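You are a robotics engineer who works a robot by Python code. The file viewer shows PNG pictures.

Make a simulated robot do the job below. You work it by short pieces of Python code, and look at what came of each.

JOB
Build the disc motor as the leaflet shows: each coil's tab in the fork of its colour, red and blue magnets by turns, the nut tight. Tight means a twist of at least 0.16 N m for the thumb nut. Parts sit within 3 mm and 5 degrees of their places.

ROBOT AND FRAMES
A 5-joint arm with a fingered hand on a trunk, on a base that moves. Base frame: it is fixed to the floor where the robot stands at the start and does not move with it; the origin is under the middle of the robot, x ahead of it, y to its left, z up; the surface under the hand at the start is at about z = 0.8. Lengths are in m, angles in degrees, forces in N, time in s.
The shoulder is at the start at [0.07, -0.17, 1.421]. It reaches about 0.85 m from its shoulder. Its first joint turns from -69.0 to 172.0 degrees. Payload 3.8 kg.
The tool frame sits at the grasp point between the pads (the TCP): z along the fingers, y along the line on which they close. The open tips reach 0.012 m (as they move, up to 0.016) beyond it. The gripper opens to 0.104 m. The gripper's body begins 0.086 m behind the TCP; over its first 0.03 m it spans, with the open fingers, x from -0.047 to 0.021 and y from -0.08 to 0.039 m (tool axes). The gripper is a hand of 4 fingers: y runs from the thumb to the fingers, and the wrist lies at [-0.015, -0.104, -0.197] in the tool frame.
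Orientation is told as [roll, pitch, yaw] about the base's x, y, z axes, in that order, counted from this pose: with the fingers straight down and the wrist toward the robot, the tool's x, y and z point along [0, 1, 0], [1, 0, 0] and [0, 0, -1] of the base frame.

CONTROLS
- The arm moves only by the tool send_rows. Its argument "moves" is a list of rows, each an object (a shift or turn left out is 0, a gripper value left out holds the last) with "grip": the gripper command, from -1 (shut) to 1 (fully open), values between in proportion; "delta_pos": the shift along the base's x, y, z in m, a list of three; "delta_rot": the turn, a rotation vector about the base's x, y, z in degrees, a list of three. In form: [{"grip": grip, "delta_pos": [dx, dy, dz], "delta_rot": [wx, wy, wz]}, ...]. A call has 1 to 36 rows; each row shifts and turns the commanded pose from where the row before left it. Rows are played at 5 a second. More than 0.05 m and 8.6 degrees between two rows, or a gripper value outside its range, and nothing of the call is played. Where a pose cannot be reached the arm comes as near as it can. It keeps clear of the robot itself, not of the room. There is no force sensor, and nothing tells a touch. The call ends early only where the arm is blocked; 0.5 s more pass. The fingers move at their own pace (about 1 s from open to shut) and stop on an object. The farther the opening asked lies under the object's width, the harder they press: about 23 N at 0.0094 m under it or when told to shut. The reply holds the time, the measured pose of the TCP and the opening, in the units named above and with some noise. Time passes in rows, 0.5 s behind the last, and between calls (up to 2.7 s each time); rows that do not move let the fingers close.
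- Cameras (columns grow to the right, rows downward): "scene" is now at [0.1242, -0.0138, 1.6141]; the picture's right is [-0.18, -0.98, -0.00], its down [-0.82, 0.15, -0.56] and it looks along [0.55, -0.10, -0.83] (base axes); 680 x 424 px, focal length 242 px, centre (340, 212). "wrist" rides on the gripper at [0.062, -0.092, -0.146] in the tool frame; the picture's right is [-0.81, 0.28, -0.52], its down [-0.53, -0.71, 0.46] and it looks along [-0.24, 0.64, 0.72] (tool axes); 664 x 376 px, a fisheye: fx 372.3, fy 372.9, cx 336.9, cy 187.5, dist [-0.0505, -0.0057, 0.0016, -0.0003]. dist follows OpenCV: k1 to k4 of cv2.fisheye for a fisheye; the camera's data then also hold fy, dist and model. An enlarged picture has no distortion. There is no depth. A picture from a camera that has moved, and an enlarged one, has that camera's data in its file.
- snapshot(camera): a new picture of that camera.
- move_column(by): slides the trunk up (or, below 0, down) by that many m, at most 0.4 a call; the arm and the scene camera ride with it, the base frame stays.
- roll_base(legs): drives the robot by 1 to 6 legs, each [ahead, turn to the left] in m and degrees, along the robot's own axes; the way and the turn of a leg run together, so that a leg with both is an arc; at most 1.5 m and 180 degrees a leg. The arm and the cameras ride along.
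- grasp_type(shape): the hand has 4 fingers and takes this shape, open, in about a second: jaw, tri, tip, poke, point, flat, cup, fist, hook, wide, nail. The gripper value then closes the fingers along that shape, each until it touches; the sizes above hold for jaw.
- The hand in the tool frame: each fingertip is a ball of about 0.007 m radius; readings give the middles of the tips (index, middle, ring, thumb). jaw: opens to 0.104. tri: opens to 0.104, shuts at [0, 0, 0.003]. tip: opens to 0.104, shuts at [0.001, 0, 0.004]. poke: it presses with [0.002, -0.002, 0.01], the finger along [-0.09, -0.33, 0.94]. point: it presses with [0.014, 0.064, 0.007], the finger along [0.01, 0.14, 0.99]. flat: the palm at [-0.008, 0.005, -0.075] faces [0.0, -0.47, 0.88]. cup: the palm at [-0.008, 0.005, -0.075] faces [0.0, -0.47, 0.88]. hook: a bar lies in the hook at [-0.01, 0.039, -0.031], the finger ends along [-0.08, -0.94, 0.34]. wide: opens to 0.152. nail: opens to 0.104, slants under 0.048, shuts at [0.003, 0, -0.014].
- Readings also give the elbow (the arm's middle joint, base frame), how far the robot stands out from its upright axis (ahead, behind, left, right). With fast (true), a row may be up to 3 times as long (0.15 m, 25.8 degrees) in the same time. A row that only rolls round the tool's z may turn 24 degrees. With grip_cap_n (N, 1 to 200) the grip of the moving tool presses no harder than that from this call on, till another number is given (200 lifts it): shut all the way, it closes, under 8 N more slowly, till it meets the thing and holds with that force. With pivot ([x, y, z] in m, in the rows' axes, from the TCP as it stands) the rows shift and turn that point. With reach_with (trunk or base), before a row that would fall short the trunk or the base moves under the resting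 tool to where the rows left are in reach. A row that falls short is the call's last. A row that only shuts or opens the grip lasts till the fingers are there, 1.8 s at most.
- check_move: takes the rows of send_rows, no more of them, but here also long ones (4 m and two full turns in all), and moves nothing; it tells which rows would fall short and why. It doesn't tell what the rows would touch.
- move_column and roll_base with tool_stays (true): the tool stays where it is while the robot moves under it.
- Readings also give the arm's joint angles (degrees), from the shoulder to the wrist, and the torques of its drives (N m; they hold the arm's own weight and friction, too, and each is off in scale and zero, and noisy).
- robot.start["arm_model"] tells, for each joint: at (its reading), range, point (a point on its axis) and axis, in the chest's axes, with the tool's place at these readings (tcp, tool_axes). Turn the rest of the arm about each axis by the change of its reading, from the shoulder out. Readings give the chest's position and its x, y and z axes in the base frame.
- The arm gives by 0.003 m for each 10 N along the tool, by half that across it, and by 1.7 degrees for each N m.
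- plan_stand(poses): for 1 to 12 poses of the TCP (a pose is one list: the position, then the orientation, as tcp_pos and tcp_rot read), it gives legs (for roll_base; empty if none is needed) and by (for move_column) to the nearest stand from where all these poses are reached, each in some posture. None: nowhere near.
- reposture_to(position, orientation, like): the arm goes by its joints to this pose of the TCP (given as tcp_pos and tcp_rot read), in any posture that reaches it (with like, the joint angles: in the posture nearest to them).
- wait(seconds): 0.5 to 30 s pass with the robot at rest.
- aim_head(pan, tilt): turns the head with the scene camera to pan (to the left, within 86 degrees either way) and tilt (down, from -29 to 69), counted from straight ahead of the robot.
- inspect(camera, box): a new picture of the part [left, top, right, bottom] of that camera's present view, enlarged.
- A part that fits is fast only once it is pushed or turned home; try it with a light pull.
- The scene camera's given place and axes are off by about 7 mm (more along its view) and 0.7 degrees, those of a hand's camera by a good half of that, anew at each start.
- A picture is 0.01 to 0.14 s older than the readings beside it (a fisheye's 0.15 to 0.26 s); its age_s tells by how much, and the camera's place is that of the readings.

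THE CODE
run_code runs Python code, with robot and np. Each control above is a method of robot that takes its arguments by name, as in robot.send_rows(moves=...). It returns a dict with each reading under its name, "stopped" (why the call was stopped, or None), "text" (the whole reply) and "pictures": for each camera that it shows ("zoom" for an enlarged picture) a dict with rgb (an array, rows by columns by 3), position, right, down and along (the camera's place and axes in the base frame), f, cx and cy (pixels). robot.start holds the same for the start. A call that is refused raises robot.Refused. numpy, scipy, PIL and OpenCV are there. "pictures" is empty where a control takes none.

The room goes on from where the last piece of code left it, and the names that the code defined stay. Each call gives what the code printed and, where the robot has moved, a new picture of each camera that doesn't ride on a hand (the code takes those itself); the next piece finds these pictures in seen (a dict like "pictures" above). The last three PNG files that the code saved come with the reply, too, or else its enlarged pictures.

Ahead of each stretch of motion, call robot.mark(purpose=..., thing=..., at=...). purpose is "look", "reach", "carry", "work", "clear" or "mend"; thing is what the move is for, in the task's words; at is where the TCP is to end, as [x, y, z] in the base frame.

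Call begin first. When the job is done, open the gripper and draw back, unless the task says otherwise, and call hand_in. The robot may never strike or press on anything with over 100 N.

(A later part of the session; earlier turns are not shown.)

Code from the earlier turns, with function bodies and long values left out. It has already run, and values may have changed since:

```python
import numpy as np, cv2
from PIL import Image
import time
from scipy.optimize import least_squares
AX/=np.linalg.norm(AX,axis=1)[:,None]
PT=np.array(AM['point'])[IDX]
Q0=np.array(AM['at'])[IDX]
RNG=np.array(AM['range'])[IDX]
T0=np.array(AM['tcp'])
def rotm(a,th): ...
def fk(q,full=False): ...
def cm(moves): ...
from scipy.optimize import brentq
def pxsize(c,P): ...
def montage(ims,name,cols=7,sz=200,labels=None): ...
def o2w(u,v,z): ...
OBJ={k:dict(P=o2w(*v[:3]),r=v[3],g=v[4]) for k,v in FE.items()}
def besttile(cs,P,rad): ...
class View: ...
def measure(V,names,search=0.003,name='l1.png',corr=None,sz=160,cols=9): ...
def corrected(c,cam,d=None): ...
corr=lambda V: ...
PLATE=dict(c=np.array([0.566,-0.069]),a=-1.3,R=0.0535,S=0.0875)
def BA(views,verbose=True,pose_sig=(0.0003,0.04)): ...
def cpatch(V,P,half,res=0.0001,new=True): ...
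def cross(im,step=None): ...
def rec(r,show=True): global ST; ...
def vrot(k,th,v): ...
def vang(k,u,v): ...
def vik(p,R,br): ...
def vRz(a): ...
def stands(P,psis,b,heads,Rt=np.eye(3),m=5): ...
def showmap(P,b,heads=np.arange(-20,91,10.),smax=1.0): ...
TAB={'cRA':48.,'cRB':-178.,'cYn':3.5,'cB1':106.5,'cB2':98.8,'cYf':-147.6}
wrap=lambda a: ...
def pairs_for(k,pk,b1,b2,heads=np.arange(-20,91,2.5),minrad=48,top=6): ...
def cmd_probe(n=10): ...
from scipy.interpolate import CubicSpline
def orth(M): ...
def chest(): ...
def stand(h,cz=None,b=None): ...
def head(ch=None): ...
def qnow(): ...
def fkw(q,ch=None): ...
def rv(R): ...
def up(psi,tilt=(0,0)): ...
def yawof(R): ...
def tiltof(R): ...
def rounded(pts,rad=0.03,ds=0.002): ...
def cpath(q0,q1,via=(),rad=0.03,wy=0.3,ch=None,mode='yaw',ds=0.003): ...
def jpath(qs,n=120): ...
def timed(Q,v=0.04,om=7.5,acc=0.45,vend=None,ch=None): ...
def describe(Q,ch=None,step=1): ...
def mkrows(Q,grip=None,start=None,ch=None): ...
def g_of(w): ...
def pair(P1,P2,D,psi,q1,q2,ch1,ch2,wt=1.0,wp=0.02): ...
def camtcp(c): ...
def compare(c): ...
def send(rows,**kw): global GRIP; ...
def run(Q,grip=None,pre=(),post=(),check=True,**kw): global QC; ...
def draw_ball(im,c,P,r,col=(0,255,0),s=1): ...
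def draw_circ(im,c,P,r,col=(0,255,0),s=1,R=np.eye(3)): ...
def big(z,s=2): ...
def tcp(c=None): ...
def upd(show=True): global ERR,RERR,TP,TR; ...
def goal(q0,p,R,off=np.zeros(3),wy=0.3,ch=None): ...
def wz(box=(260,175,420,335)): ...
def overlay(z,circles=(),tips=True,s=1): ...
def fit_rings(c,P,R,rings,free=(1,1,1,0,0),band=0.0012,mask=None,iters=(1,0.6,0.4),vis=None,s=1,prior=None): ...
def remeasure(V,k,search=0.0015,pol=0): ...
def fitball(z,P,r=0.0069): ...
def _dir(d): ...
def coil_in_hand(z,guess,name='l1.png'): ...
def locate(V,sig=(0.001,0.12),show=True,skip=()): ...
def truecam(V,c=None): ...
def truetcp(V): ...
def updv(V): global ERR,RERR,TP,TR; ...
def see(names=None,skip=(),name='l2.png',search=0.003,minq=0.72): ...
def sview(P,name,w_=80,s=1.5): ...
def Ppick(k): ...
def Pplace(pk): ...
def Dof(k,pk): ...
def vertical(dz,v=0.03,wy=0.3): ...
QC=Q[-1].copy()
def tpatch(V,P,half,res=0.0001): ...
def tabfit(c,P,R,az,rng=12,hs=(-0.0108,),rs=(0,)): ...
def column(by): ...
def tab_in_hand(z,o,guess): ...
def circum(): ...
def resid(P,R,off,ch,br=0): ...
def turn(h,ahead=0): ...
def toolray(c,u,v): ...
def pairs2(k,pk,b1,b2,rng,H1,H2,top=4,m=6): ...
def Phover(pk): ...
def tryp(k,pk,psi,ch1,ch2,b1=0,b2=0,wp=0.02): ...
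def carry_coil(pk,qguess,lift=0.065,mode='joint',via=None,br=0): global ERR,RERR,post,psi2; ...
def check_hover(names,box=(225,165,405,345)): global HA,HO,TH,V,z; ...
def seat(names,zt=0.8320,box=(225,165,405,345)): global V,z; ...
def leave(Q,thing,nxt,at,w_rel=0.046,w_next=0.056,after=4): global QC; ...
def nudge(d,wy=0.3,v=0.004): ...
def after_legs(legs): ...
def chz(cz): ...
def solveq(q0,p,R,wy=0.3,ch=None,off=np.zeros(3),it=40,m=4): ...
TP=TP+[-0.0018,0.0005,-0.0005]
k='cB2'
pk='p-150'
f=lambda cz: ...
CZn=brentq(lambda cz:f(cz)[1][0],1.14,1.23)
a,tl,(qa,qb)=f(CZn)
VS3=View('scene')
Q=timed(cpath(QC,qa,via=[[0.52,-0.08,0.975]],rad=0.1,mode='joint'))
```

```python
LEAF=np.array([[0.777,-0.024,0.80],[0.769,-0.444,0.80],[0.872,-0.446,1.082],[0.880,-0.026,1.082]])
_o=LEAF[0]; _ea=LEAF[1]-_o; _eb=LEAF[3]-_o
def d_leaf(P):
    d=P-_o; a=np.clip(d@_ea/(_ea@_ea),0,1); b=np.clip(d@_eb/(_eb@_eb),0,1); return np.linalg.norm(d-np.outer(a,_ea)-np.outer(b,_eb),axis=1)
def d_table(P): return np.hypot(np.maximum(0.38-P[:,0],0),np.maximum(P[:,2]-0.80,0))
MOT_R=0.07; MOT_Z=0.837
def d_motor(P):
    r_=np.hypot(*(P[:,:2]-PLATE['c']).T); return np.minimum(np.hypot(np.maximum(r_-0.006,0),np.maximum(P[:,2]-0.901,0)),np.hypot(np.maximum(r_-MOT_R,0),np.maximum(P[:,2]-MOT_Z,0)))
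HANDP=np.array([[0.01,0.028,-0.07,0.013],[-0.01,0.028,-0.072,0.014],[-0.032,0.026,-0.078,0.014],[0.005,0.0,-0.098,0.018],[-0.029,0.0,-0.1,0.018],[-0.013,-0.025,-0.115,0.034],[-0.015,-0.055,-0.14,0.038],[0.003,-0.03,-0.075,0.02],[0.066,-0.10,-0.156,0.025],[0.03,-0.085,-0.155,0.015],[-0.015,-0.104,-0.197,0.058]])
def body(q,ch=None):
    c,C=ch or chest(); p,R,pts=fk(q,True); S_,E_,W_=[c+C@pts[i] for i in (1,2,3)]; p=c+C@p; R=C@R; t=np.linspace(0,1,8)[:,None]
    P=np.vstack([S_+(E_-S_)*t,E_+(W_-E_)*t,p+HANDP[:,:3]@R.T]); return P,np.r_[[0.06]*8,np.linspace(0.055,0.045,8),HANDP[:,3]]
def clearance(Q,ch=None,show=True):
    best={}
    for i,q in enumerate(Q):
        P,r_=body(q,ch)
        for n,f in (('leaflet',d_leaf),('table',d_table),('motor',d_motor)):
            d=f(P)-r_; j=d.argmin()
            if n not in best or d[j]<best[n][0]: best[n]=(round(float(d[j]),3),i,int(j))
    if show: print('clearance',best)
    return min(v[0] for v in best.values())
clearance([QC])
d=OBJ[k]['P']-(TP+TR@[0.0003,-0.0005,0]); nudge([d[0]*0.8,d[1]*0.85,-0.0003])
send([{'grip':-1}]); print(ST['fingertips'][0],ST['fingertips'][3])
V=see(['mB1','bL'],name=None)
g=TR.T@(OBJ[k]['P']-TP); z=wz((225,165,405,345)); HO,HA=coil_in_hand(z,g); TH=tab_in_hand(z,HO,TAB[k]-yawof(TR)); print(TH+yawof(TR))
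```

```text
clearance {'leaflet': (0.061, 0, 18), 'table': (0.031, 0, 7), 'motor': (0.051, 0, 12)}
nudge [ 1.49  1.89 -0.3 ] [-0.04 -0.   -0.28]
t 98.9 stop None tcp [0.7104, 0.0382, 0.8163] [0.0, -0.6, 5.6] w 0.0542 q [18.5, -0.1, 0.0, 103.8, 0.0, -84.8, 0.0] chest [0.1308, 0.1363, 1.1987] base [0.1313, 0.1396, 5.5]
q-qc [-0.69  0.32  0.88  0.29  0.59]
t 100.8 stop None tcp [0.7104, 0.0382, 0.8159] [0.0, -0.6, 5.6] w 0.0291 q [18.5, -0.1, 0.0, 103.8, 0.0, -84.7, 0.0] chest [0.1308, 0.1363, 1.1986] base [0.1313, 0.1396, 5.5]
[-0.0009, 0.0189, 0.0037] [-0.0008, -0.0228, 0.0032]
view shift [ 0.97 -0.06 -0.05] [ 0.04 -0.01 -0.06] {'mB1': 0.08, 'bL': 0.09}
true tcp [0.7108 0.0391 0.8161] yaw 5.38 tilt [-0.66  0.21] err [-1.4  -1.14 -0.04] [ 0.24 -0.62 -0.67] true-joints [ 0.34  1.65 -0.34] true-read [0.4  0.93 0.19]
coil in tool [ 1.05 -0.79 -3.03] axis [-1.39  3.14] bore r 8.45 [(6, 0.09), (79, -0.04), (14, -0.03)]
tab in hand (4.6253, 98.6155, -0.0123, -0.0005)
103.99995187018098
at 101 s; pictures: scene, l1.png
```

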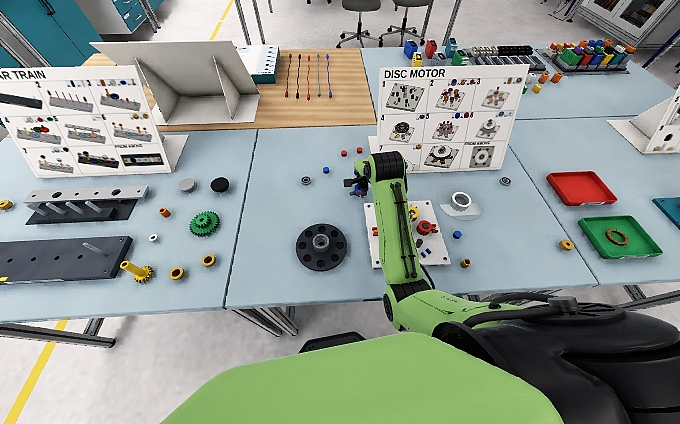

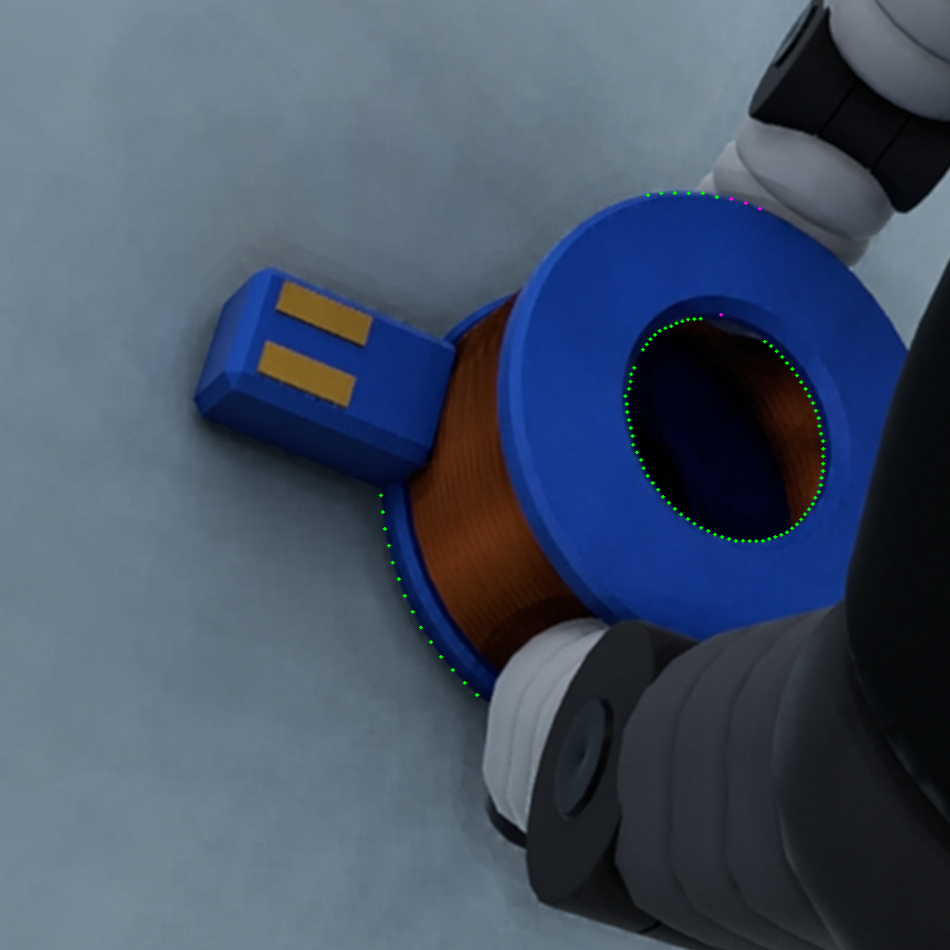

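```python
COIL=[(0.018,0.0006,(100,260)),(0.0084,0,0),(0.018,-0.0203,1)]; ZT=0.799
TH=98.4; post=OBJ[pk]['P'].copy(); psi2=wrap(-150+PLATE['a']-TH); GT=np.array([-0.3,0.1]); Phov=np.r_[post[:2],0.8605]
ERR=np.zeros(3); RERR=np.eye(3)
qv,e=goal(qb,Phov,up(psi2,GT),off=HO); print(psi2,qv.round(1),e.round(2))
qup,e=solveq(qv,fkw(qv)[0]+[0,-0.004,0.03],fkw(qv)[1],wy=1); print(qup.round(1),e.round(1))
ql,e=solveq(QC,fkw(QC)[0]+[0,0,0.05],fkw(QC)[1]); print(ql.round(1))
from scipy.optimize import minimize
def swing(qs0,qs1,nv=3,zmin=0.93,wt=0.1,init=None,ch=None,rlim=0.13):
    a,b=qs0[-1],qs1[0]; x0=np.ravel(init if init is not None else [a+(b-a)*(i+1)/(nv+1) for i in range(nv)])
    def mk(x,n): return jpath([*qs0,*x.reshape(nv,5),*qs1],n)
    def f(x):
        Q=mk(x,40); F=[fkw(q,ch) for q in Q]; P=np.array([t[0] for t in F]); Z=np.array([t[1][2,2] for t in F]); r_=np.hypot(*(P[:,:2]-PLATE['c']).T)
        e0=np.linalg.norm(P-P[0],axis=1); e1=np.linalg.norm(P-P[-1],axis=1); need=np.minimum(zmin,np.minimum(P[0,2]+1.2*e0,P[-1,2]+0.7*e1))
        cl=[]
        for q in Q[::2]:
            B,rr=body(q,ch); cl.append(min((d_leaf(B)-rr).min()-0.04,(d_table(B)-rr).min()-0.025,(d_motor(B)-rr).min()-0.0))
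        return np.r_[np.diff(P,axis=0).ravel()*6,np.diff(P,2,axis=0).ravel()*10,np.radians(np.diff(Q,axis=0)).ravel()*0.6,np.radians(np.diff(Q,2,axis=0)).ravel()*3,wt*np.arccos(np.clip(-Z,-1,1)),10*np.maximum(need-P[:,2],0),20*np.minimum(cl,0),0.1*np.maximum(Q-RNG[:,1]+5,0).ravel(),0.1*np.maximum(RNG[:,0]+5-Q,0).ravel()]
    s=least_squares(f,x0,x_scale=10,max_nfev=25); return mk(s.x,200)
t=time.time(); Qs=swing([QC,ql],[qup,qv]); Q=timed(Qs,vend=0.008); describe(Q,step=2); clearance(Q); print(time.time()-t,len(Q)); print(cm(mkrows(Q)[:36]))
```

```text
110.40193175055128 [-55.  135.2 111.8  32.6  42.4] [ 0.    0.   -0.    0.98  0.84  0.59]
[-52.7 133.9 107.   46.1  44.7] [-0.  -0.   0.  -5.3 -5.2 -0.8]
[ 23.5  -0.4 107.7 -94.1  -0.6]
0 [0.712 0.04  0.816] yaw 6.1 [-0.  0.] [ 19.  -0. 103. -85.  -1.]
2 [0.713 0.041 0.857] yaw 6.2 [0.1 0. ] [ 23.  -0. 107. -93.  -1.]
4 [0.71  0.016 0.919] yaw 0.1 [-7.4  1.2] [ 24.   3. 117. -96.   6.]
6 [ 0.71  -0.021  0.933] yaw -6.9 [-20.1   4.3] [ 16.  10. 124. -84.  16.]
8 [ 0.698 -0.05   0.945] yaw -7.8 [-33.5   7.7] [  4.  19. 130. -65.  28.]
10 [ 0.672 -0.056  0.952] yaw -0.0 [-43.2   7.9] [ -7.  31. 132. -45.  38.]
12 [ 0.644 -0.063  0.94 ] yaw 14.9 [-44.6   0.3] [-17.  47. 131. -28.  45.]
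14 [ 0.632 -0.069  0.939] yaw 30.1 [-41.8  -8.9] [-22.  62. 129. -17.  48.]
16 [ 0.62  -0.07   0.937] yaw 45.5 [-36.9 -15.3] [-26.  75. 125.  -4.  49.]
18 [ 0.603 -0.072  0.93 ] yaw 60.2 [-30.5 -17.6] [-30.  87. 121.   9.  49.]
20 [ 0.581 -0.078  0.923] yaw 73.9 [-24.  -15.9] [-34.  98. 116.  22.  49.]
22 [ 0.557 -0.085  0.918] yaw 86.4 [-18.3 -11.2] [-39. 109. 112.  35.  49.]
24 [ 0.534 -0.092  0.916] yaw 98.0 [-13.7  -4.3] [-44. 120. 108.  45.  48.]
26 [ 0.515 -0.094  0.902] yaw 108.9 [-8.5  2.9] [-51. 131. 106.  50.  46.]
28 [ 0.511 -0.089  0.874] yaw 110.6 [-2.9  1.9] [-54. 135. 109.  41.  44.]
30 [ 0.512 -0.087  0.86 ] yaw 109.9 [ 0.3 -0.1] [-55. 135. 111.  34.  43.]
31 [ 0.512 -0.087  0.857] yaw 109.8 [ 0.9 -0.5] [-55. 135. 112.  33.  42.]
clearance {'leaflet': (0.061, 0, 18), 'table': (0.031, 0, 7), 'motor': (0.026, 31, 18)}
9.042447090148926 32
would fall short: row 11, 13, 15, 20, 21, 23, 26, 27, 28, 31 (row 11: the arm can't take that pose from this posture; short by 0.01 m and 3.0 degrees; another posture of the arm reaches the last pose; with reach_with the robot looks for a place from which the rows are in reach)
at 101 s; pictures: scene
```

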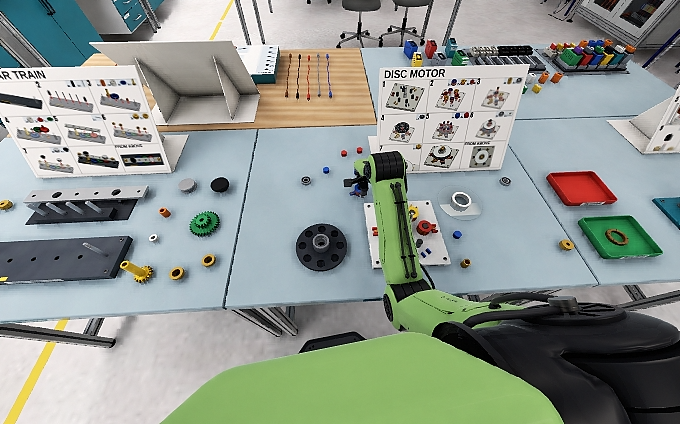

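```python
HELD=[[0,0,0.007,0.022],[0.028,-0.004,0.014,0.008]]
def body(q,ch=None):
    c,C=ch or chest(); p,R,pts=fk(q,True); S_,E_,W_=[c+C@pts[i] for i in (1,2,3)]; p=c+C@p; R=C@R; t=np.linspace(0,1,8)[:,None]
    P=np.vstack([S_+(E_-S_)*t,E_+(W_-E_)*t,p+HANDP[:,:3]@R.T]); return P,np.r_[[0.06]*8,np.linspace(0.055,0.045,8),HANDP[:,3]]
def d_shaft(P): return np.hypot(np.maximum(np.hypot(*(P[:,:2]-PLATE['c']).T)-0.006,0),np.maximum(P[:,2]-0.901,0))
def tipclear(q,ch=None):
    p,R=fkw(q,ch); H=np.array(HELD+[[0,0.025,0,0.009],[0,-0.027,0,0.009],[0,0.04,-0.03,0.012],[0,-0.036,-0.025,0.012]]); return (d_shaft(p+H[:,:3]@R.T)-H[:,3]).min()
def swing(qs0,qs1,nv=3,zmin=0.92,wt=0.4,init=None,ch=None):
    a,b=qs0[-1],qs1[0]; x0=np.ravel(init if init is not None else [a+(b-a)*(i+1)/(nv+1) for i in range(nv)])
    def mk(x,n): return jpath([*qs0,*x.reshape(nv,5),*qs1],n)
    def f(x):
        Q=mk(x,40); F=[fkw(q,ch) for q in Q]; P=np.array([t[0] for t in F]); Z=np.array([t[1][2,2] for t in F])
        e0=np.linalg.norm(P-P[0],axis=1); e1=np.linalg.norm(P-P[-1],axis=1); need=np.minimum(zmin,np.minimum(P[0,2]+1.0*e0,P[-1,2]+0.5*e1))
        cl=[]
        for q in Q[::2]:
            B,rr=body(q,ch); cl.append(min((d_leaf(B)-rr).min()-0.04,(d_table(B)-rr).min()-0.025,(d_motor(B)-rr).min()-0.01,tipclear(q,ch)-0.023))
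        return np.r_[np.diff(P,axis=0).ravel()*6,np.diff(P,2,axis=0).ravel()*10,np.radians(np.diff(Q,axis=0)).ravel()*0.6,np.radians(np.diff(Q,2,axis=0)).ravel()*3,wt*np.arccos(np.clip(-Z,-1,1)),10*np.maximum(need-P[:,2],0),30*np.minimum(cl,0),0.1*np.maximum(Q-RNG[:,1]+5,0).ravel(),0.1*np.maximum(RNG[:,0]+5-Q,0).ravel()]
    s=least_squares(f,x0,x_scale=10,max_nfev=25); return mk(s.x,200)
qup,e=solveq(qv,fkw(qv)[0]+[0,-0.004,0.018],fkw(qv)[1],wy=1)
for wt in (0.3,0.7):
    Qs=swing([QC,ql],[qup,qv],wt=wt); Q=timed(Qs,vend=0.008); describe(Q,step=3); clearance(Q); print(len(Q),min(tipclear(q) for q in Q)); print(cm(mkrows(Q)[:36]))
```

```text
0 [0.712 0.04  0.816] yaw 6.1 [-0.  0.] [ 19.  -0. 103. -85.  -1.]
3 [0.707 0.031 0.896] yaw 4.0 [-0.7  0.2] [ 25.   1. 112. -99.   1.]
6 [ 0.676 -0.06   0.919] yaw -15.5 [-10.    2.7] [ 16.  15. 126. -98.  24.]
9 [ 0.646 -0.135  0.921] yaw -21.7 [-24.7   7.6] [ -4.  39. 134. -76.  53.]
12 [ 0.641 -0.157  0.918] yaw -3.1 [-29.1   2.6] [-21.  68. 130. -47.  73.]
15 [ 0.663 -0.166  0.922] yaw 19.1 [-28.3  -5.2] [-26.  83. 119. -20.  73.]
18 [ 0.648 -0.153  0.918] yaw 41.6 [-22.2  -9.9] [-31.  95. 112.   2.  69.]
21 [ 0.616 -0.137  0.913] yaw 63.5 [-15.1  -9.5] [-37. 106. 108.  21.  63.]
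24 [ 0.574 -0.121  0.909] yaw 84.6 [-10.   -4.6] [-43. 117. 105.  38.  56.]
27 [ 0.525 -0.102  0.897] yaw 105.2 [-7.4  2.1] [-51. 130. 105.  48.  47.]
30 [ 0.511 -0.089  0.866] yaw 110.2 [-1.4  0.8] [-54. 135. 110.  37.  43.]
32 [ 0.512 -0.087  0.857] yaw 109.8 [ 0.9 -0.5] [-55. 135. 112.  33.  42.]
clearance {'leaflet': (0.061, 0, 18), 'table': (0.031, 0, 7), 'motor': (0.026, 32, 18)}
33 0.014588252170126359
would fall short: row 12, 18, 20, 21, 23, 25, 27, 28, 29, 31 (row 12: the arm can't take that pose from this posture; short by 0.007 m and 4.0 degrees; another posture of the arm reaches the last pose; with reach_with the robot looks for a place from which the rows are in reach)
0 [0.712 0.04  0.816] yaw 6.1 [-0.  0.] [ 19.  -0. 103. -85.  -1.]
3 [0.706 0.032 0.894] yaw 4.3 [-0.1  0.2] [  25.    1.  111. -100.    1.]
6 [ 0.666 -0.053  0.92 ] yaw -16.4 [-3.1  1.6] [  20.   13.  125. -107.   22.]
9 [ 0.624 -0.148  0.914] yaw -33.9 [-12.8   3.7] [  5.  33. 134. -99.  50.]
12 [ 0.595 -0.193  0.92 ] yaw -29.9 [-22.6   3.7] [-17.  60. 139. -82.  78.]
15 [ 0.605 -0.182  0.914] yaw -8.3 [-21.4  -3.4] [-32.  87. 136. -60.  91.]
18 [ 0.647 -0.162  0.92 ] yaw 11.2 [-17.6  -2.3] [-35. 103. 124. -31.  98.]
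21 [ 0.64  -0.141  0.914] yaw 32.4 [-10.9  -2.8] [-37. 111. 116.  -7.  92.]
24 [ 0.613 -0.125  0.907] yaw 53.6 [-5.5 -1.3] [-41. 118. 111.  13.  82.]
27 [ 0.577 -0.114  0.904] yaw 75.1 [-3.4  1.9] [-44. 123. 107.  31.  70.]
30 [ 0.538 -0.105  0.901] yaw 96.8 [-5.3  4.5] [-49. 129. 105.  45.  56.]
33 [ 0.512 -0.091  0.874] yaw 110.3 [-3.4  1.8] [-54. 134. 108.  41.  43.]
36 [ 0.512 -0.087  0.857] yaw 109.8 [ 0.9 -0.5] [-55. 135. 112.  33.  42.]
clearance {'leaflet': (0.061, 0, 18), 'table': (0.031, 0, 7), 'motor': (0.026, 36, 18)}
37 0.006668092048750464
would fall short: row 14, 20, 21, 22, 23, 24, 25, 26, 27, 28, 29, 30, 32, 33, 34 (row 14: the arm can't take that pose from this posture; short by 0.002 m and 4.0 degrees; no clear posture reaches the last pose from here; with reach_with the robot looks for a place from which the rows are in reach)
at 101 s; pictures: scene
```

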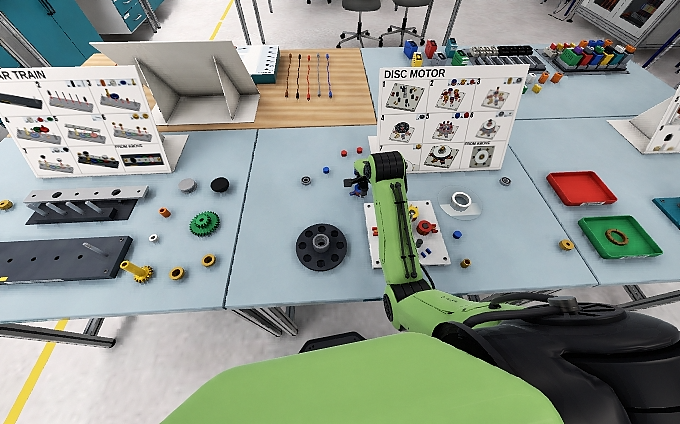

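```python
def jac(q):
    Rr=np.eye(3); t=np.zeros(3); ax=[];pt=[]
    for i in range(5):
        ax.append(Rr@AX[i]); pt.append(Rr@PT[i]+t); Ri=rotm(AX[i],np.radians(q[i]-Q0[i])); t=Rr@(PT[i]-Ri@PT[i])+t; Rr=Rr@Ri
    ax=np.array(ax); return np.r_[np.cross(ax,Rr@T0+t-np.array(pt)).T,0.2*ax.T]
smin=lambda q: np.linalg.svd(jac(q),compute_uv=False)[-1]
Qs=swing([QC,ql],[qup,qv],wt=0.3); Q=timed(Qs,vend=0.008)
print([round(smin(q),3) for q in Q]); print(round(smin(Q0),3))
def dens(Q,i0,i1,n): 
    t=np.r_[np.arange(i0),np.arange(i0,i1,1/n),np.arange(i1,len(Q))]; S=CubicSpline(np.arange(len(Q)),Q); return S(t)
for n in (2,3):
    Qd=dens(Q,9,22,n); print(n,cm(mkrows(Qd)[:36])[:150])
```

```text
[np.float64(0.133), np.float64(0.133), np.float64(0.133), np.float64(0.133), np.float64(0.129), np.float64(0.122), np.float64(0.112), np.float64(0.098), np.float64(0.081), np.float64(0.064), np.float64(0.049), np.float64(0.043), np.float64(0.045), np.float64(0.053), np.float64(0.062), np.float64(0.071), np.float64(0.08), np.float64(0.089), np.float64(0.094), np.float64(0.097), np.float64(0.101), np.float64(0.105), np.float64(0.11), np.float64(0.115), np.float64(0.119), np.float64(0.122), np.float64(0.124), np.float64(0.122), np.float64(0.119), np.float64(0.115), np.float64(0.111), np.float64(0.109), np.float64(0.108)]
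0.073
2 would fall short: row 14, 30 (row 14: the arm can't take that pose from this posture; short by 0.007 m and 4.0 degrees; no clear posture reaches the l
3 would fall short: row 18, 36 (row 18: the arm can't take that pose from this posture; short by 0.005 m and 2.0 degrees; no clear posture reaches the l
at 101 s; pictures: scene
```

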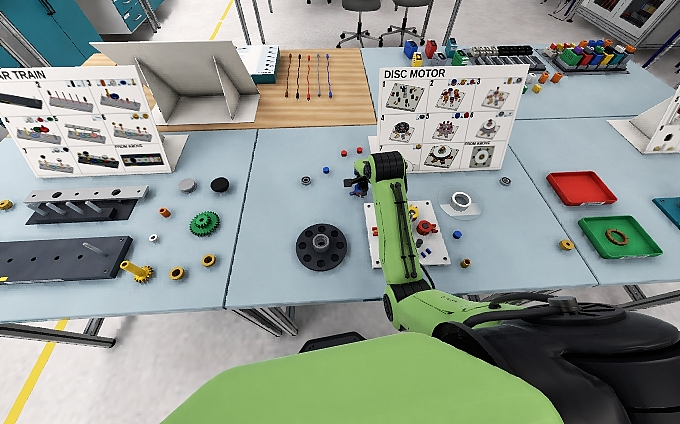

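```python
p,R,e=cmd_probe(20); pc,Rc=fkw(QC); print('cmd',((p-pc)*1e3).round(2),np.degrees(rv(R@Rc.T)).round(2),e)
for i in range(9,24): 
    t=cm(mkrows(Q[:i+1])); print(i,Q[i].round(),t[:260])
```

```text
cmd [-1.75 -1.51  0.35] [ 0.76 -0.12 -0.59] 0.0008266775492448476
9 [ -4.  39. 134. -76.  53.] every row is in reach
10 [-12.  49. 135. -66.  63.] every row is in reach
11 [-18.  59. 134. -56.  70.] every row is in reach
12 [-21.  68. 130. -47.  73.] would fall short: row 12 (row 12: the arm can't take that pose from this posture; short by 0.007 m and 4.0 degrees; no clear posture reaches the last pose from here; with reach_with the robot looks for a place from which the rows are in reach)
13 [-23.  74. 125. -37.  75.] would fall short: row 12 (row 12: the arm can't take that pose from this posture; short by 0.007 m and 4.0 degrees; no clear posture reaches the last pose from here; it does with the tool turned by [-1.0, 15.0, 0.0] degrees about the base axes; with reach_with
14 [-24.  79. 122. -28.  74.] would fall short: row 12 (row 12: the arm can't take that pose from this posture; short by 0.007 m and 4.0 degrees; no clear posture reaches the last pose from here; it does with the tool turned by [-3.0, 15.0, -1.0] degrees about the base axes; with reach_wit
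15 [-26.  83. 119. -20.  73.] would fall short: row 12 (row 12: the arm can't take that pose from this posture; short by 0.007 m and 4.0 degrees; no clear posture reaches the last pose from here; it does with the tool turned by [-4.0, 14.0, -1.0] degrees about the base axes; with reach_wit
16 [-28.  87. 117. -12.  72.] would fall short: row 12 (row 12: the arm can't take that pose from this posture; short by 0.007 m and 4.0 degrees; no clear posture reaches the last pose from here; it does with the base -0.1 m ahead and 0.0 to the left and the trunk moved by -0.3; with reach
17 [-29.  91. 114.  -5.  71.] would fall short: row 12 (row 12: the arm can't take that pose from this posture; short by 0.007 m and 4.0 degrees; the last pose is in reach with the trunk moved by -0.55 m; with reach_with the robot looks for a place from which the rows are in reach)
18 [-31.  95. 112.   2.  69.] would fall short: row 12, 18 (row 12: the arm can't take that pose from this posture; short by 0.007 m and 4.0 degrees; no clear posture reaches the last pose from here; it does with the tool turned by [-14.0, 1.0, -6.0] degrees about the base axes; with reach
19 [-33.  99. 111.   9.  67.] would fall short: row 12, 18 (row 12: the arm can't take that pose from this posture; short by 0.007 m and 4.0 degrees; no clear posture reaches the last pose from here; it does with the tool turned by [11.0, -10.0, 3.0] degrees about the base axes; with reach
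20 [-35. 102. 109.  15.  65.] would fall short: row 12, 18, 20 (row 12: the arm can't take that pose from this posture; short by 0.007 m and 4.0 degrees; the last pose is in reach with the trunk moved by -0.45 m; with reach_with the robot looks for a place from which the rows are in reach)
21 [-37. 106. 108.  21.  63.] would fall short: row 12, 18, 20, 21 (row 12: the arm can't take that pose from this posture; short by 0.007 m and 4.0 degrees; no clear posture reaches the last pose from here; with reach_with the robot looks for a place from which the rows are in reach)
22 [-39. 110. 107.  27.  61.] would fall short: row 12, 18, 20, 21 (row 12: the arm can't take that pose from this posture; short by 0.007 m and 4.0 degrees; the last pose is in reach with the trunk moved by -0.4 m; with reach_with the robot looks for a place from which the rows are in rea
23 [-41. 113. 106.  33.  59.] would fall short: row 12, 18, 20, 21, 23 (row 12: the arm can't take that pose from this posture; short by 0.007 m and 4.0 degrees; no clear posture reaches the last pose from here; it does with the tool turned by [-8.0, 13.0, 1.0] degrees about the base axes;
at 101 s; pictures: scene
```

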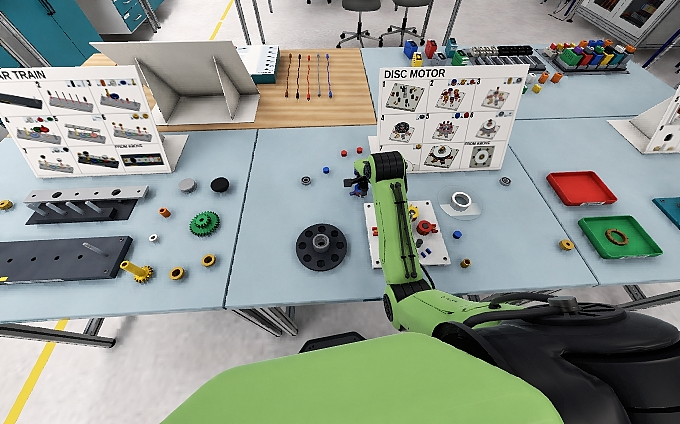

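```python
def cmd_pos(n=6):
    KEY='fingertips at the last pose, as now bent (base frame)'; A=[]
    for rot in ([0,0,0],[0,0,180],[180,0,0],[0,180,0]):
        for i in range(n):
            d=(i+0.5)/n*0.001-0.0005; A.append(np.array(robot.check_move(moves=[{'delta_pos':[d,d,d],'delta_rot':rot}])[KEY]).mean(0)-d)
    return np.mean(A,0)
t=time.time(); pcmd=cmd_pos(3); print(time.time()-t,((pcmd-fkw(QC)[0])*1e3).round(2),'vs joints',((pcmd-fkw(qnow())[0])*1e3).round(2),'vs true',((pcmd-TP)*1e3).round(2))
def accept(n,rows=()):
    out=[]
    for s in (1,-1):
        lo,hi=0,8
        for _ in range(6):
            m=(lo+hi)/2
            if cm(list(rows)+[{'delta_rot':(s*m*n).tolist()}]).startswith('every'): lo=m
            else: hi=m
        out.append(s*lo)
    return out
def offaxis(q):
    U,s,Vt=np.linalg.svd(jac(q)); u=U[:,-1]; C=chest()[1]; return C@u[:3],C@u[3:]/np.linalg.norm(u[3:])
n=offaxis(qnow())[1]; print(n,accept(n))
QC_old=QC.copy(); qr,e=solveq(qnow(),pcmd,fkw(qnow())[1],wy=1); print(qr-qnow(),e.round(2))
Q2=Q.copy(); Q2[0]=qr; print(cm(mkrows(Q2)[:36])[:200])
```

```text
3.5147523880004883 [-1.58 -2.19  0.28] vs joints [ 0.16  0.6  -0.01] vs true [-0.18 -1.05  0.33]
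[0.82676397 0.07882093 0.55699963] [2.875, -2.875]
[ 0.0326169  -0.06509009 -0.05506362  0.02242493 -0.01717335] [-0.    0.    0.   -0.05 -0.   -0.03]
every row is in reach
at 101 s; pictures: scene
```

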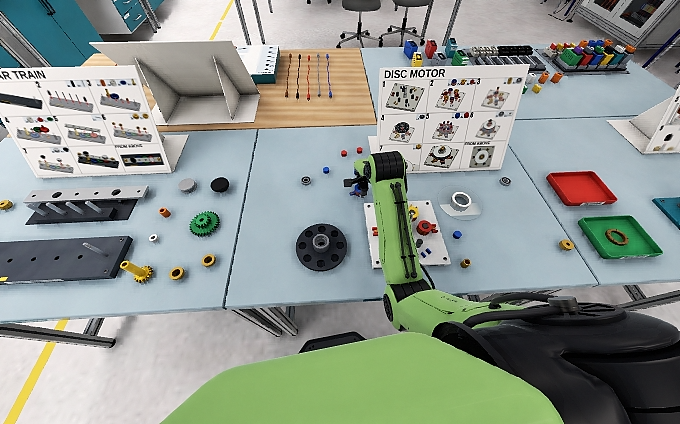

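```python
def rebase(show=True):
    global QC
    pc=cmd_pos(3); old=fkw(QC)[0]; QC,e=solveq(qnow(),pc,fkw(qnow())[1],wy=1,m=0)
    if show: print('rebase by',((pc-old)*1e3).round(2),'cmd-joints',((pc-fkw(qnow())[0])*1e3).round(2))
QC=qr; ERR=np.array([0.0003,0.0008,-0.0002]); RERR=np.eye(3)
qv,e=goal(qv,Phov,up(psi2,GT),off=HO); print(e.round(2))
qup,e=solveq(qv,fkw(qv)[0]+[0,-0.005,0.018],fkw(qv)[1],wy=1); ql,e=solveq(QC,fkw(QC)[0]+[0,0,0.05],fkw(QC)[1])
_tc=tipclear; tipclear=lambda q,ch=None: 0.023+4*(_tc(q,ch)-0.022)
Qs=swing([QC,ql],[qup,qv],wt=0.3); tipclear=_tc
Q=timed(Qs,vend=0.008); describe(Q,step=3); clearance(Q); print(len(Q),min(tipclear(q) for q in Q)); print(cm(mkrows(Q)[:36]))
assert min(tipclear(q) for q in Q)>0.017
robot.mark(purpose='carry',thing='last blue coil',at=np.r_[post[:2],0.83].tolist()); run(Q); rebase()
```

```text
[ 0.    0.   -0.    0.68  0.59  0.41]
0 [0.711 0.038 0.816] yaw 5.5 [-0.6  0.1] [ 19.  -0. 104. -85.  -0.]
3 [0.705 0.029 0.896] yaw 3.7 [-1.2  0.2] [ 25.   1. 113. -99.   2.]
6 [ 0.674 -0.068  0.918] yaw -15.1 [-11.1   1.4] [ 15.  16. 127. -96.  23.]
9 [ 0.642 -0.14   0.92 ] yaw -17.3 [-26.6   4.3] [ -7.  43. 135. -71.  53.]
12 [ 0.62  -0.128  0.918] yaw 3.8 [-27.7   1.8] [-25.  71. 134. -45.  73.]
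15 [ 0.638 -0.135  0.921] yaw 24.9 [-21.6  -4.5] [-31.  94. 124. -20.  81.]
18 [ 0.636 -0.141  0.921] yaw 44.1 [-15.1  -1.8] [-35. 106. 110.   9.  82.]
21 [ 0.603 -0.135  0.915] yaw 65.5 [-9.1 -0.3] [-40. 115. 104.  29.  73.]
24 [ 0.561 -0.119  0.904] yaw 87.5 [-6.   1.6] [-46. 124. 103.  41.  60.]
27 [ 0.517 -0.097  0.883] yaw 108.1 [-5.3  2.7] [-53. 132. 106.  45.  45.]
30 [ 0.511 -0.088  0.86 ] yaw 110.3 [-0.2  0.1] [-55. 135. 111.  35.  42.]
31 [ 0.512 -0.088  0.858] yaw 110.0 [ 0.5 -0.3] [-55. 135. 111.  33.  42.]
clearance {'leaflet': (0.062, 0, 18), 'table': (0.031, 0, 7), 'motor': (0.026, 31, 18)}
32 0.012847238077641229
every row is in reach
Traceback (most recent call last):
  File "code86", line 11, in <module>
    assert min(tipclear(q) for q in Q)>0.017
           ^^^^^^^^^^^^^^^^^^^^^^^^^^^^^^^^^
AssertionError
at 101 s; pictures: scene
```

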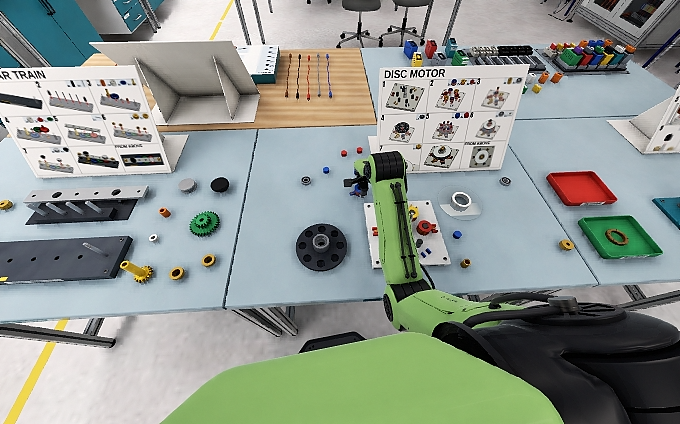

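```python
check_hover(['s1','s3','s4','hub','bL','mB1'])
sview(post,'l2.png',80,1.5)
```

```text
view shift [ 0.97 -0.06 -0.05] [ 0.04 -0.01 -0.06] {'bL': 0.09, 'mB1': 0.08}
true tcp [0.7108 0.0391 0.8161] yaw 5.38 tilt [-0.66  0.21] err [ 0.17  1.05 -0.32] [ 0.07 -0.05 -0.13] true-joints [ 0.34  1.65 -0.33] true-read [0.4  0.93 0.19]
coil in tool [ 0.89 -0.59 -3.03] axis [0.89 1.24] bore r 8.45 [(21, -0.07), (57, 0.01), (14, -0.05)]
tab in hand (5.2156, 98.9, -0.0123, -0.0005)
coil-post [199.   128.05 -15.42] tab-fork -104.52 tips [-0.0009, 0.0189, 0.0037] [-0.0008, -0.0228, 0.0032]
at 101 s; pictures: l1.png, l3.png, l2.png
```

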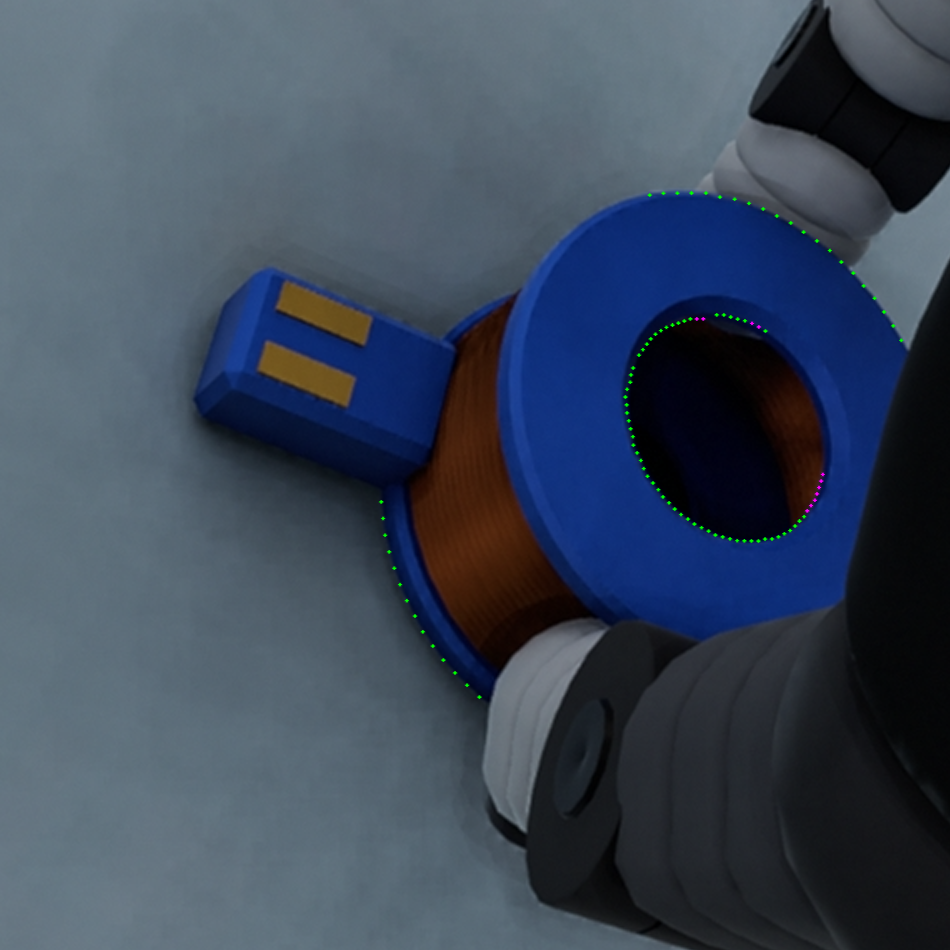

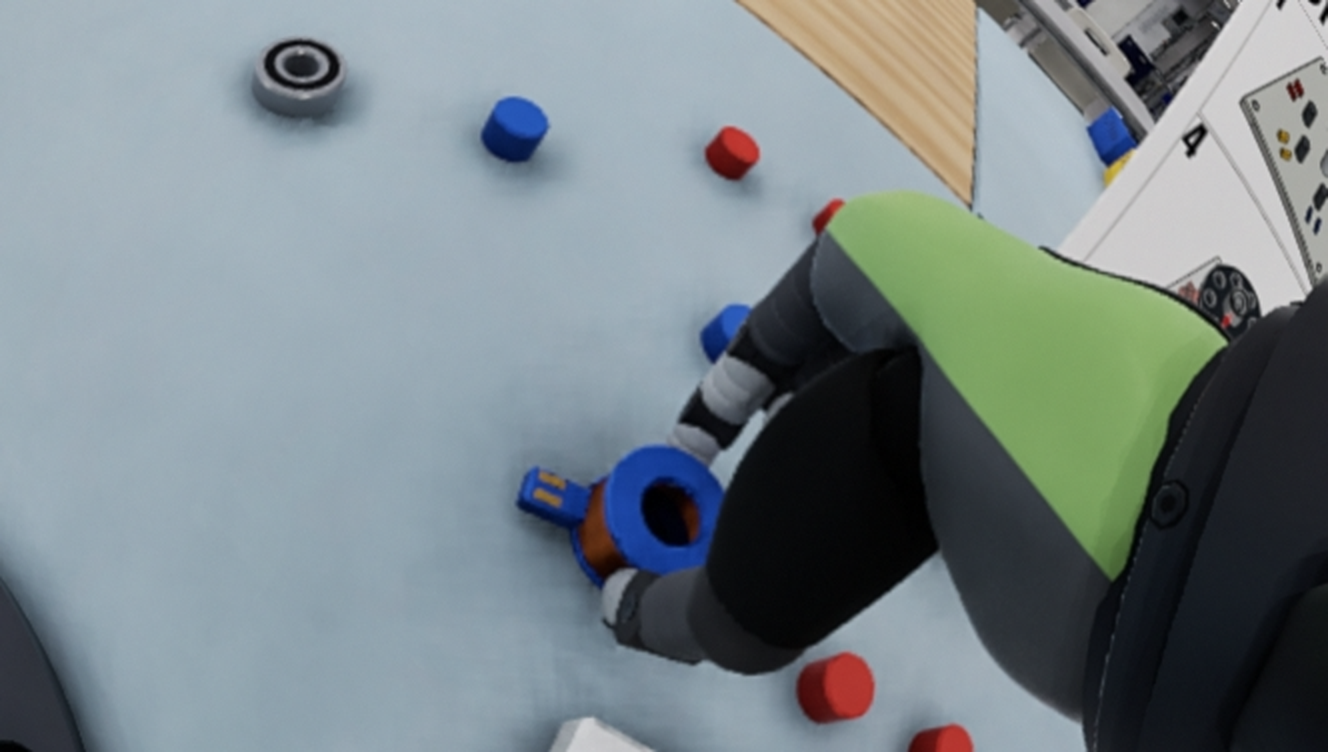

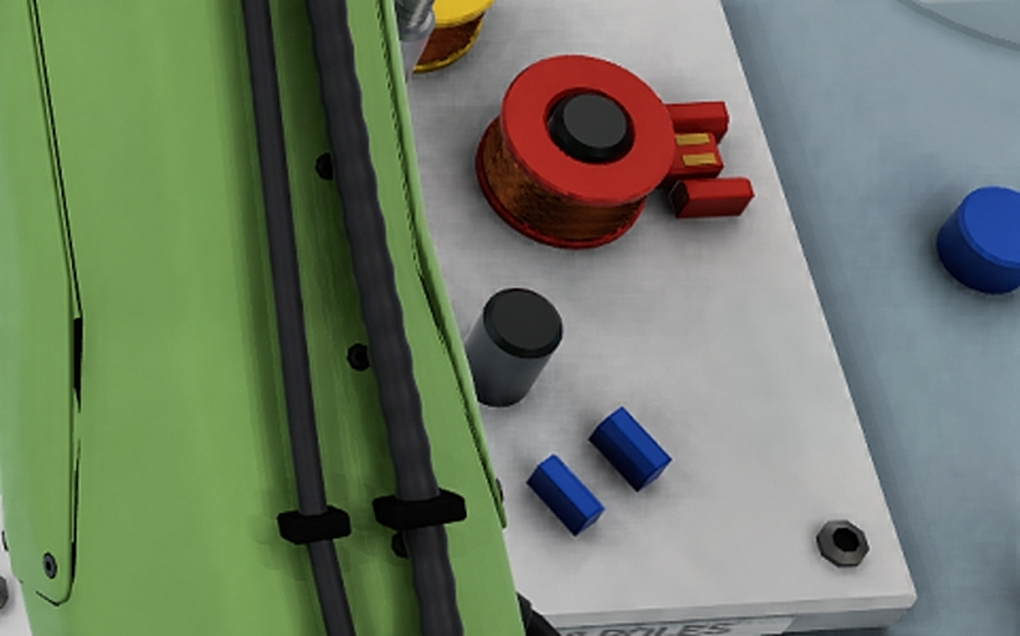

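```python
def shifted(q,d): p,R=fkw(q); return solveq(q,p+np.array(d),R,wy=1)[0]
W_=[QC,ql,Q[6],Q[9],shifted(Q[12],[0,-0.01,0.005]),shifted(Q[15],[0,-0.012,0.005]),shifted(Q[18],[0,-0.015,0.005]),shifted(Q[21],[-0.003,-0.018,0.006]),shifted(Q[24],[-0.008,-0.018,0.008]),shifted(Q[26],[-0.008,-0.012,0.004]),qup,qv]
Qn=timed(jpath(W_,240),vend=0.008); describe(Qn,step=3); clearance(Qn); tc=min(tipclear(q) for q in Qn); print(len(Qn),tc); print(cm(mkrows(Qn)[:36]))
assert tc>0.017
ERR=np.array([0.0003,0.0008,-0.0002])
robot.mark(purpose='carry',thing='last blue coil',at=np.r_[post[:2],0.83].tolist()); run(Qn); rebase()
```

```text
0 [0.711 0.038 0.816] yaw 5.5 [-0.6  0.1] [ 19.  -0. 104. -85.  -0.]
3 [0.705 0.023 0.889] yaw 2.5 [-1.6  0.1] [ 24.   2. 113. -98.   3.]
6 [ 0.671 -0.075  0.919] yaw -16.2 [-12.2   1.6] [ 14.  18. 128. -96.  25.]
9 [ 0.641 -0.14   0.92 ] yaw -17.2 [-26.8   4.4] [ -8.  43. 135. -71.  54.]
12 [ 0.618 -0.138  0.922] yaw -2.7 [-26.8   3.6] [-25.  72. 136. -51.  78.]
15 [ 0.635 -0.144  0.925] yaw 17.9 [-22.8  -8.6] [-30.  90. 129. -34.  78.]
18 [ 0.654 -0.151  0.927] yaw 33.8 [-19.1  -6.2] [-32. 101. 115.  -6.  81.]
21 [ 0.632 -0.157  0.926] yaw 49.0 [-15.5   1.7] [-36. 107. 103.  23.  81.]
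24 [ 0.595 -0.152  0.921] yaw 70.1 [-10.8   2.9] [-41. 115.  98.  41.  71.]
27 [ 0.547 -0.134  0.91 ] yaw 91.6 [-10.2   5.2] [-48. 122.  98.  53.  57.]
30 [ 0.513 -0.099  0.883] yaw 109.3 [-6.4  3.3] [-54. 132. 105.  47.  44.]
33 [ 0.511 -0.088  0.86 ] yaw 110.2 [-0.1  0. ] [-55. 135. 111.  35.  42.]
34 [ 0.512 -0.088  0.858] yaw 110.0 [ 0.5 -0.3] [-55. 135. 111.  33.  42.]
clearance {'leaflet': (0.062, 0, 18), 'table': (0.031, 0, 7), 'motor': (0.026, 34, 18)}
35 0.023501862900024963
every row is in reach
t 107.9 stop None tcp [0.5109, -0.0871, 0.8577] [-0.3, 0.4, 110.1] w 0.0276 q [-55.2, 135.1, 0.0, 111.3, 0.0, 33.6, 42.1] chest [0.1314, 0.1373, 1.1995] base [0.1313, 0.1396, 5.5]
q-qc [-0.09 -0.03 -0.16  0.24 -0.15]
rebase by [-0.76 -0.85 -1.15] cmd-joints [-0.65 -0.39 -0.89]
at 108 s; pictures: scene
```

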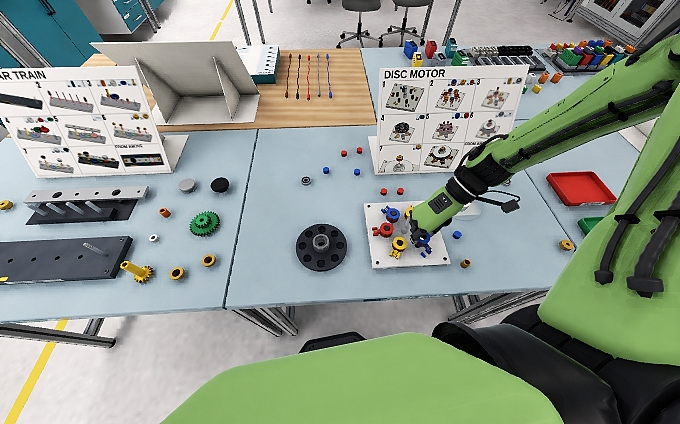

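```python
check_hover(['s1','s3','s4','hub','bL','mB1'])
z_=sview(post,'l2.png',80,1.5)
```

```text
view shift [ 1.46 -0.41  0.13] [0.26 0.27 0.2 ] {'s1': 0.14, 's3': 0.21, 's4': 0.13}
true tcp [ 0.512  -0.0873  0.8597] yaw 110.24 tilt [ 0.07 -0.01] err [0.62 0.37 2.31] [0.18 0.28 0.12] true-joints [-0.03 -0.01  1.41] true-read [ 1.09 -0.19  2.02]
coil in tool [ 1.02 -0.68 -3.03] axis [2.48 1.84] bore r 8.31 [(18, -0.08), (54, -0.02), (15, -0.1)]
tab in hand (4.4731, 98.4, -0.0123, -0.0005)
coil-post [ 0.17 -0.18 28.21] tab-fork -0.16 tips [-0.0009, 0.0189, 0.0037] [0.0006, -0.0228, 0.0022]
at 108 s; pictures: l1.png, l3.png, l2.png
```

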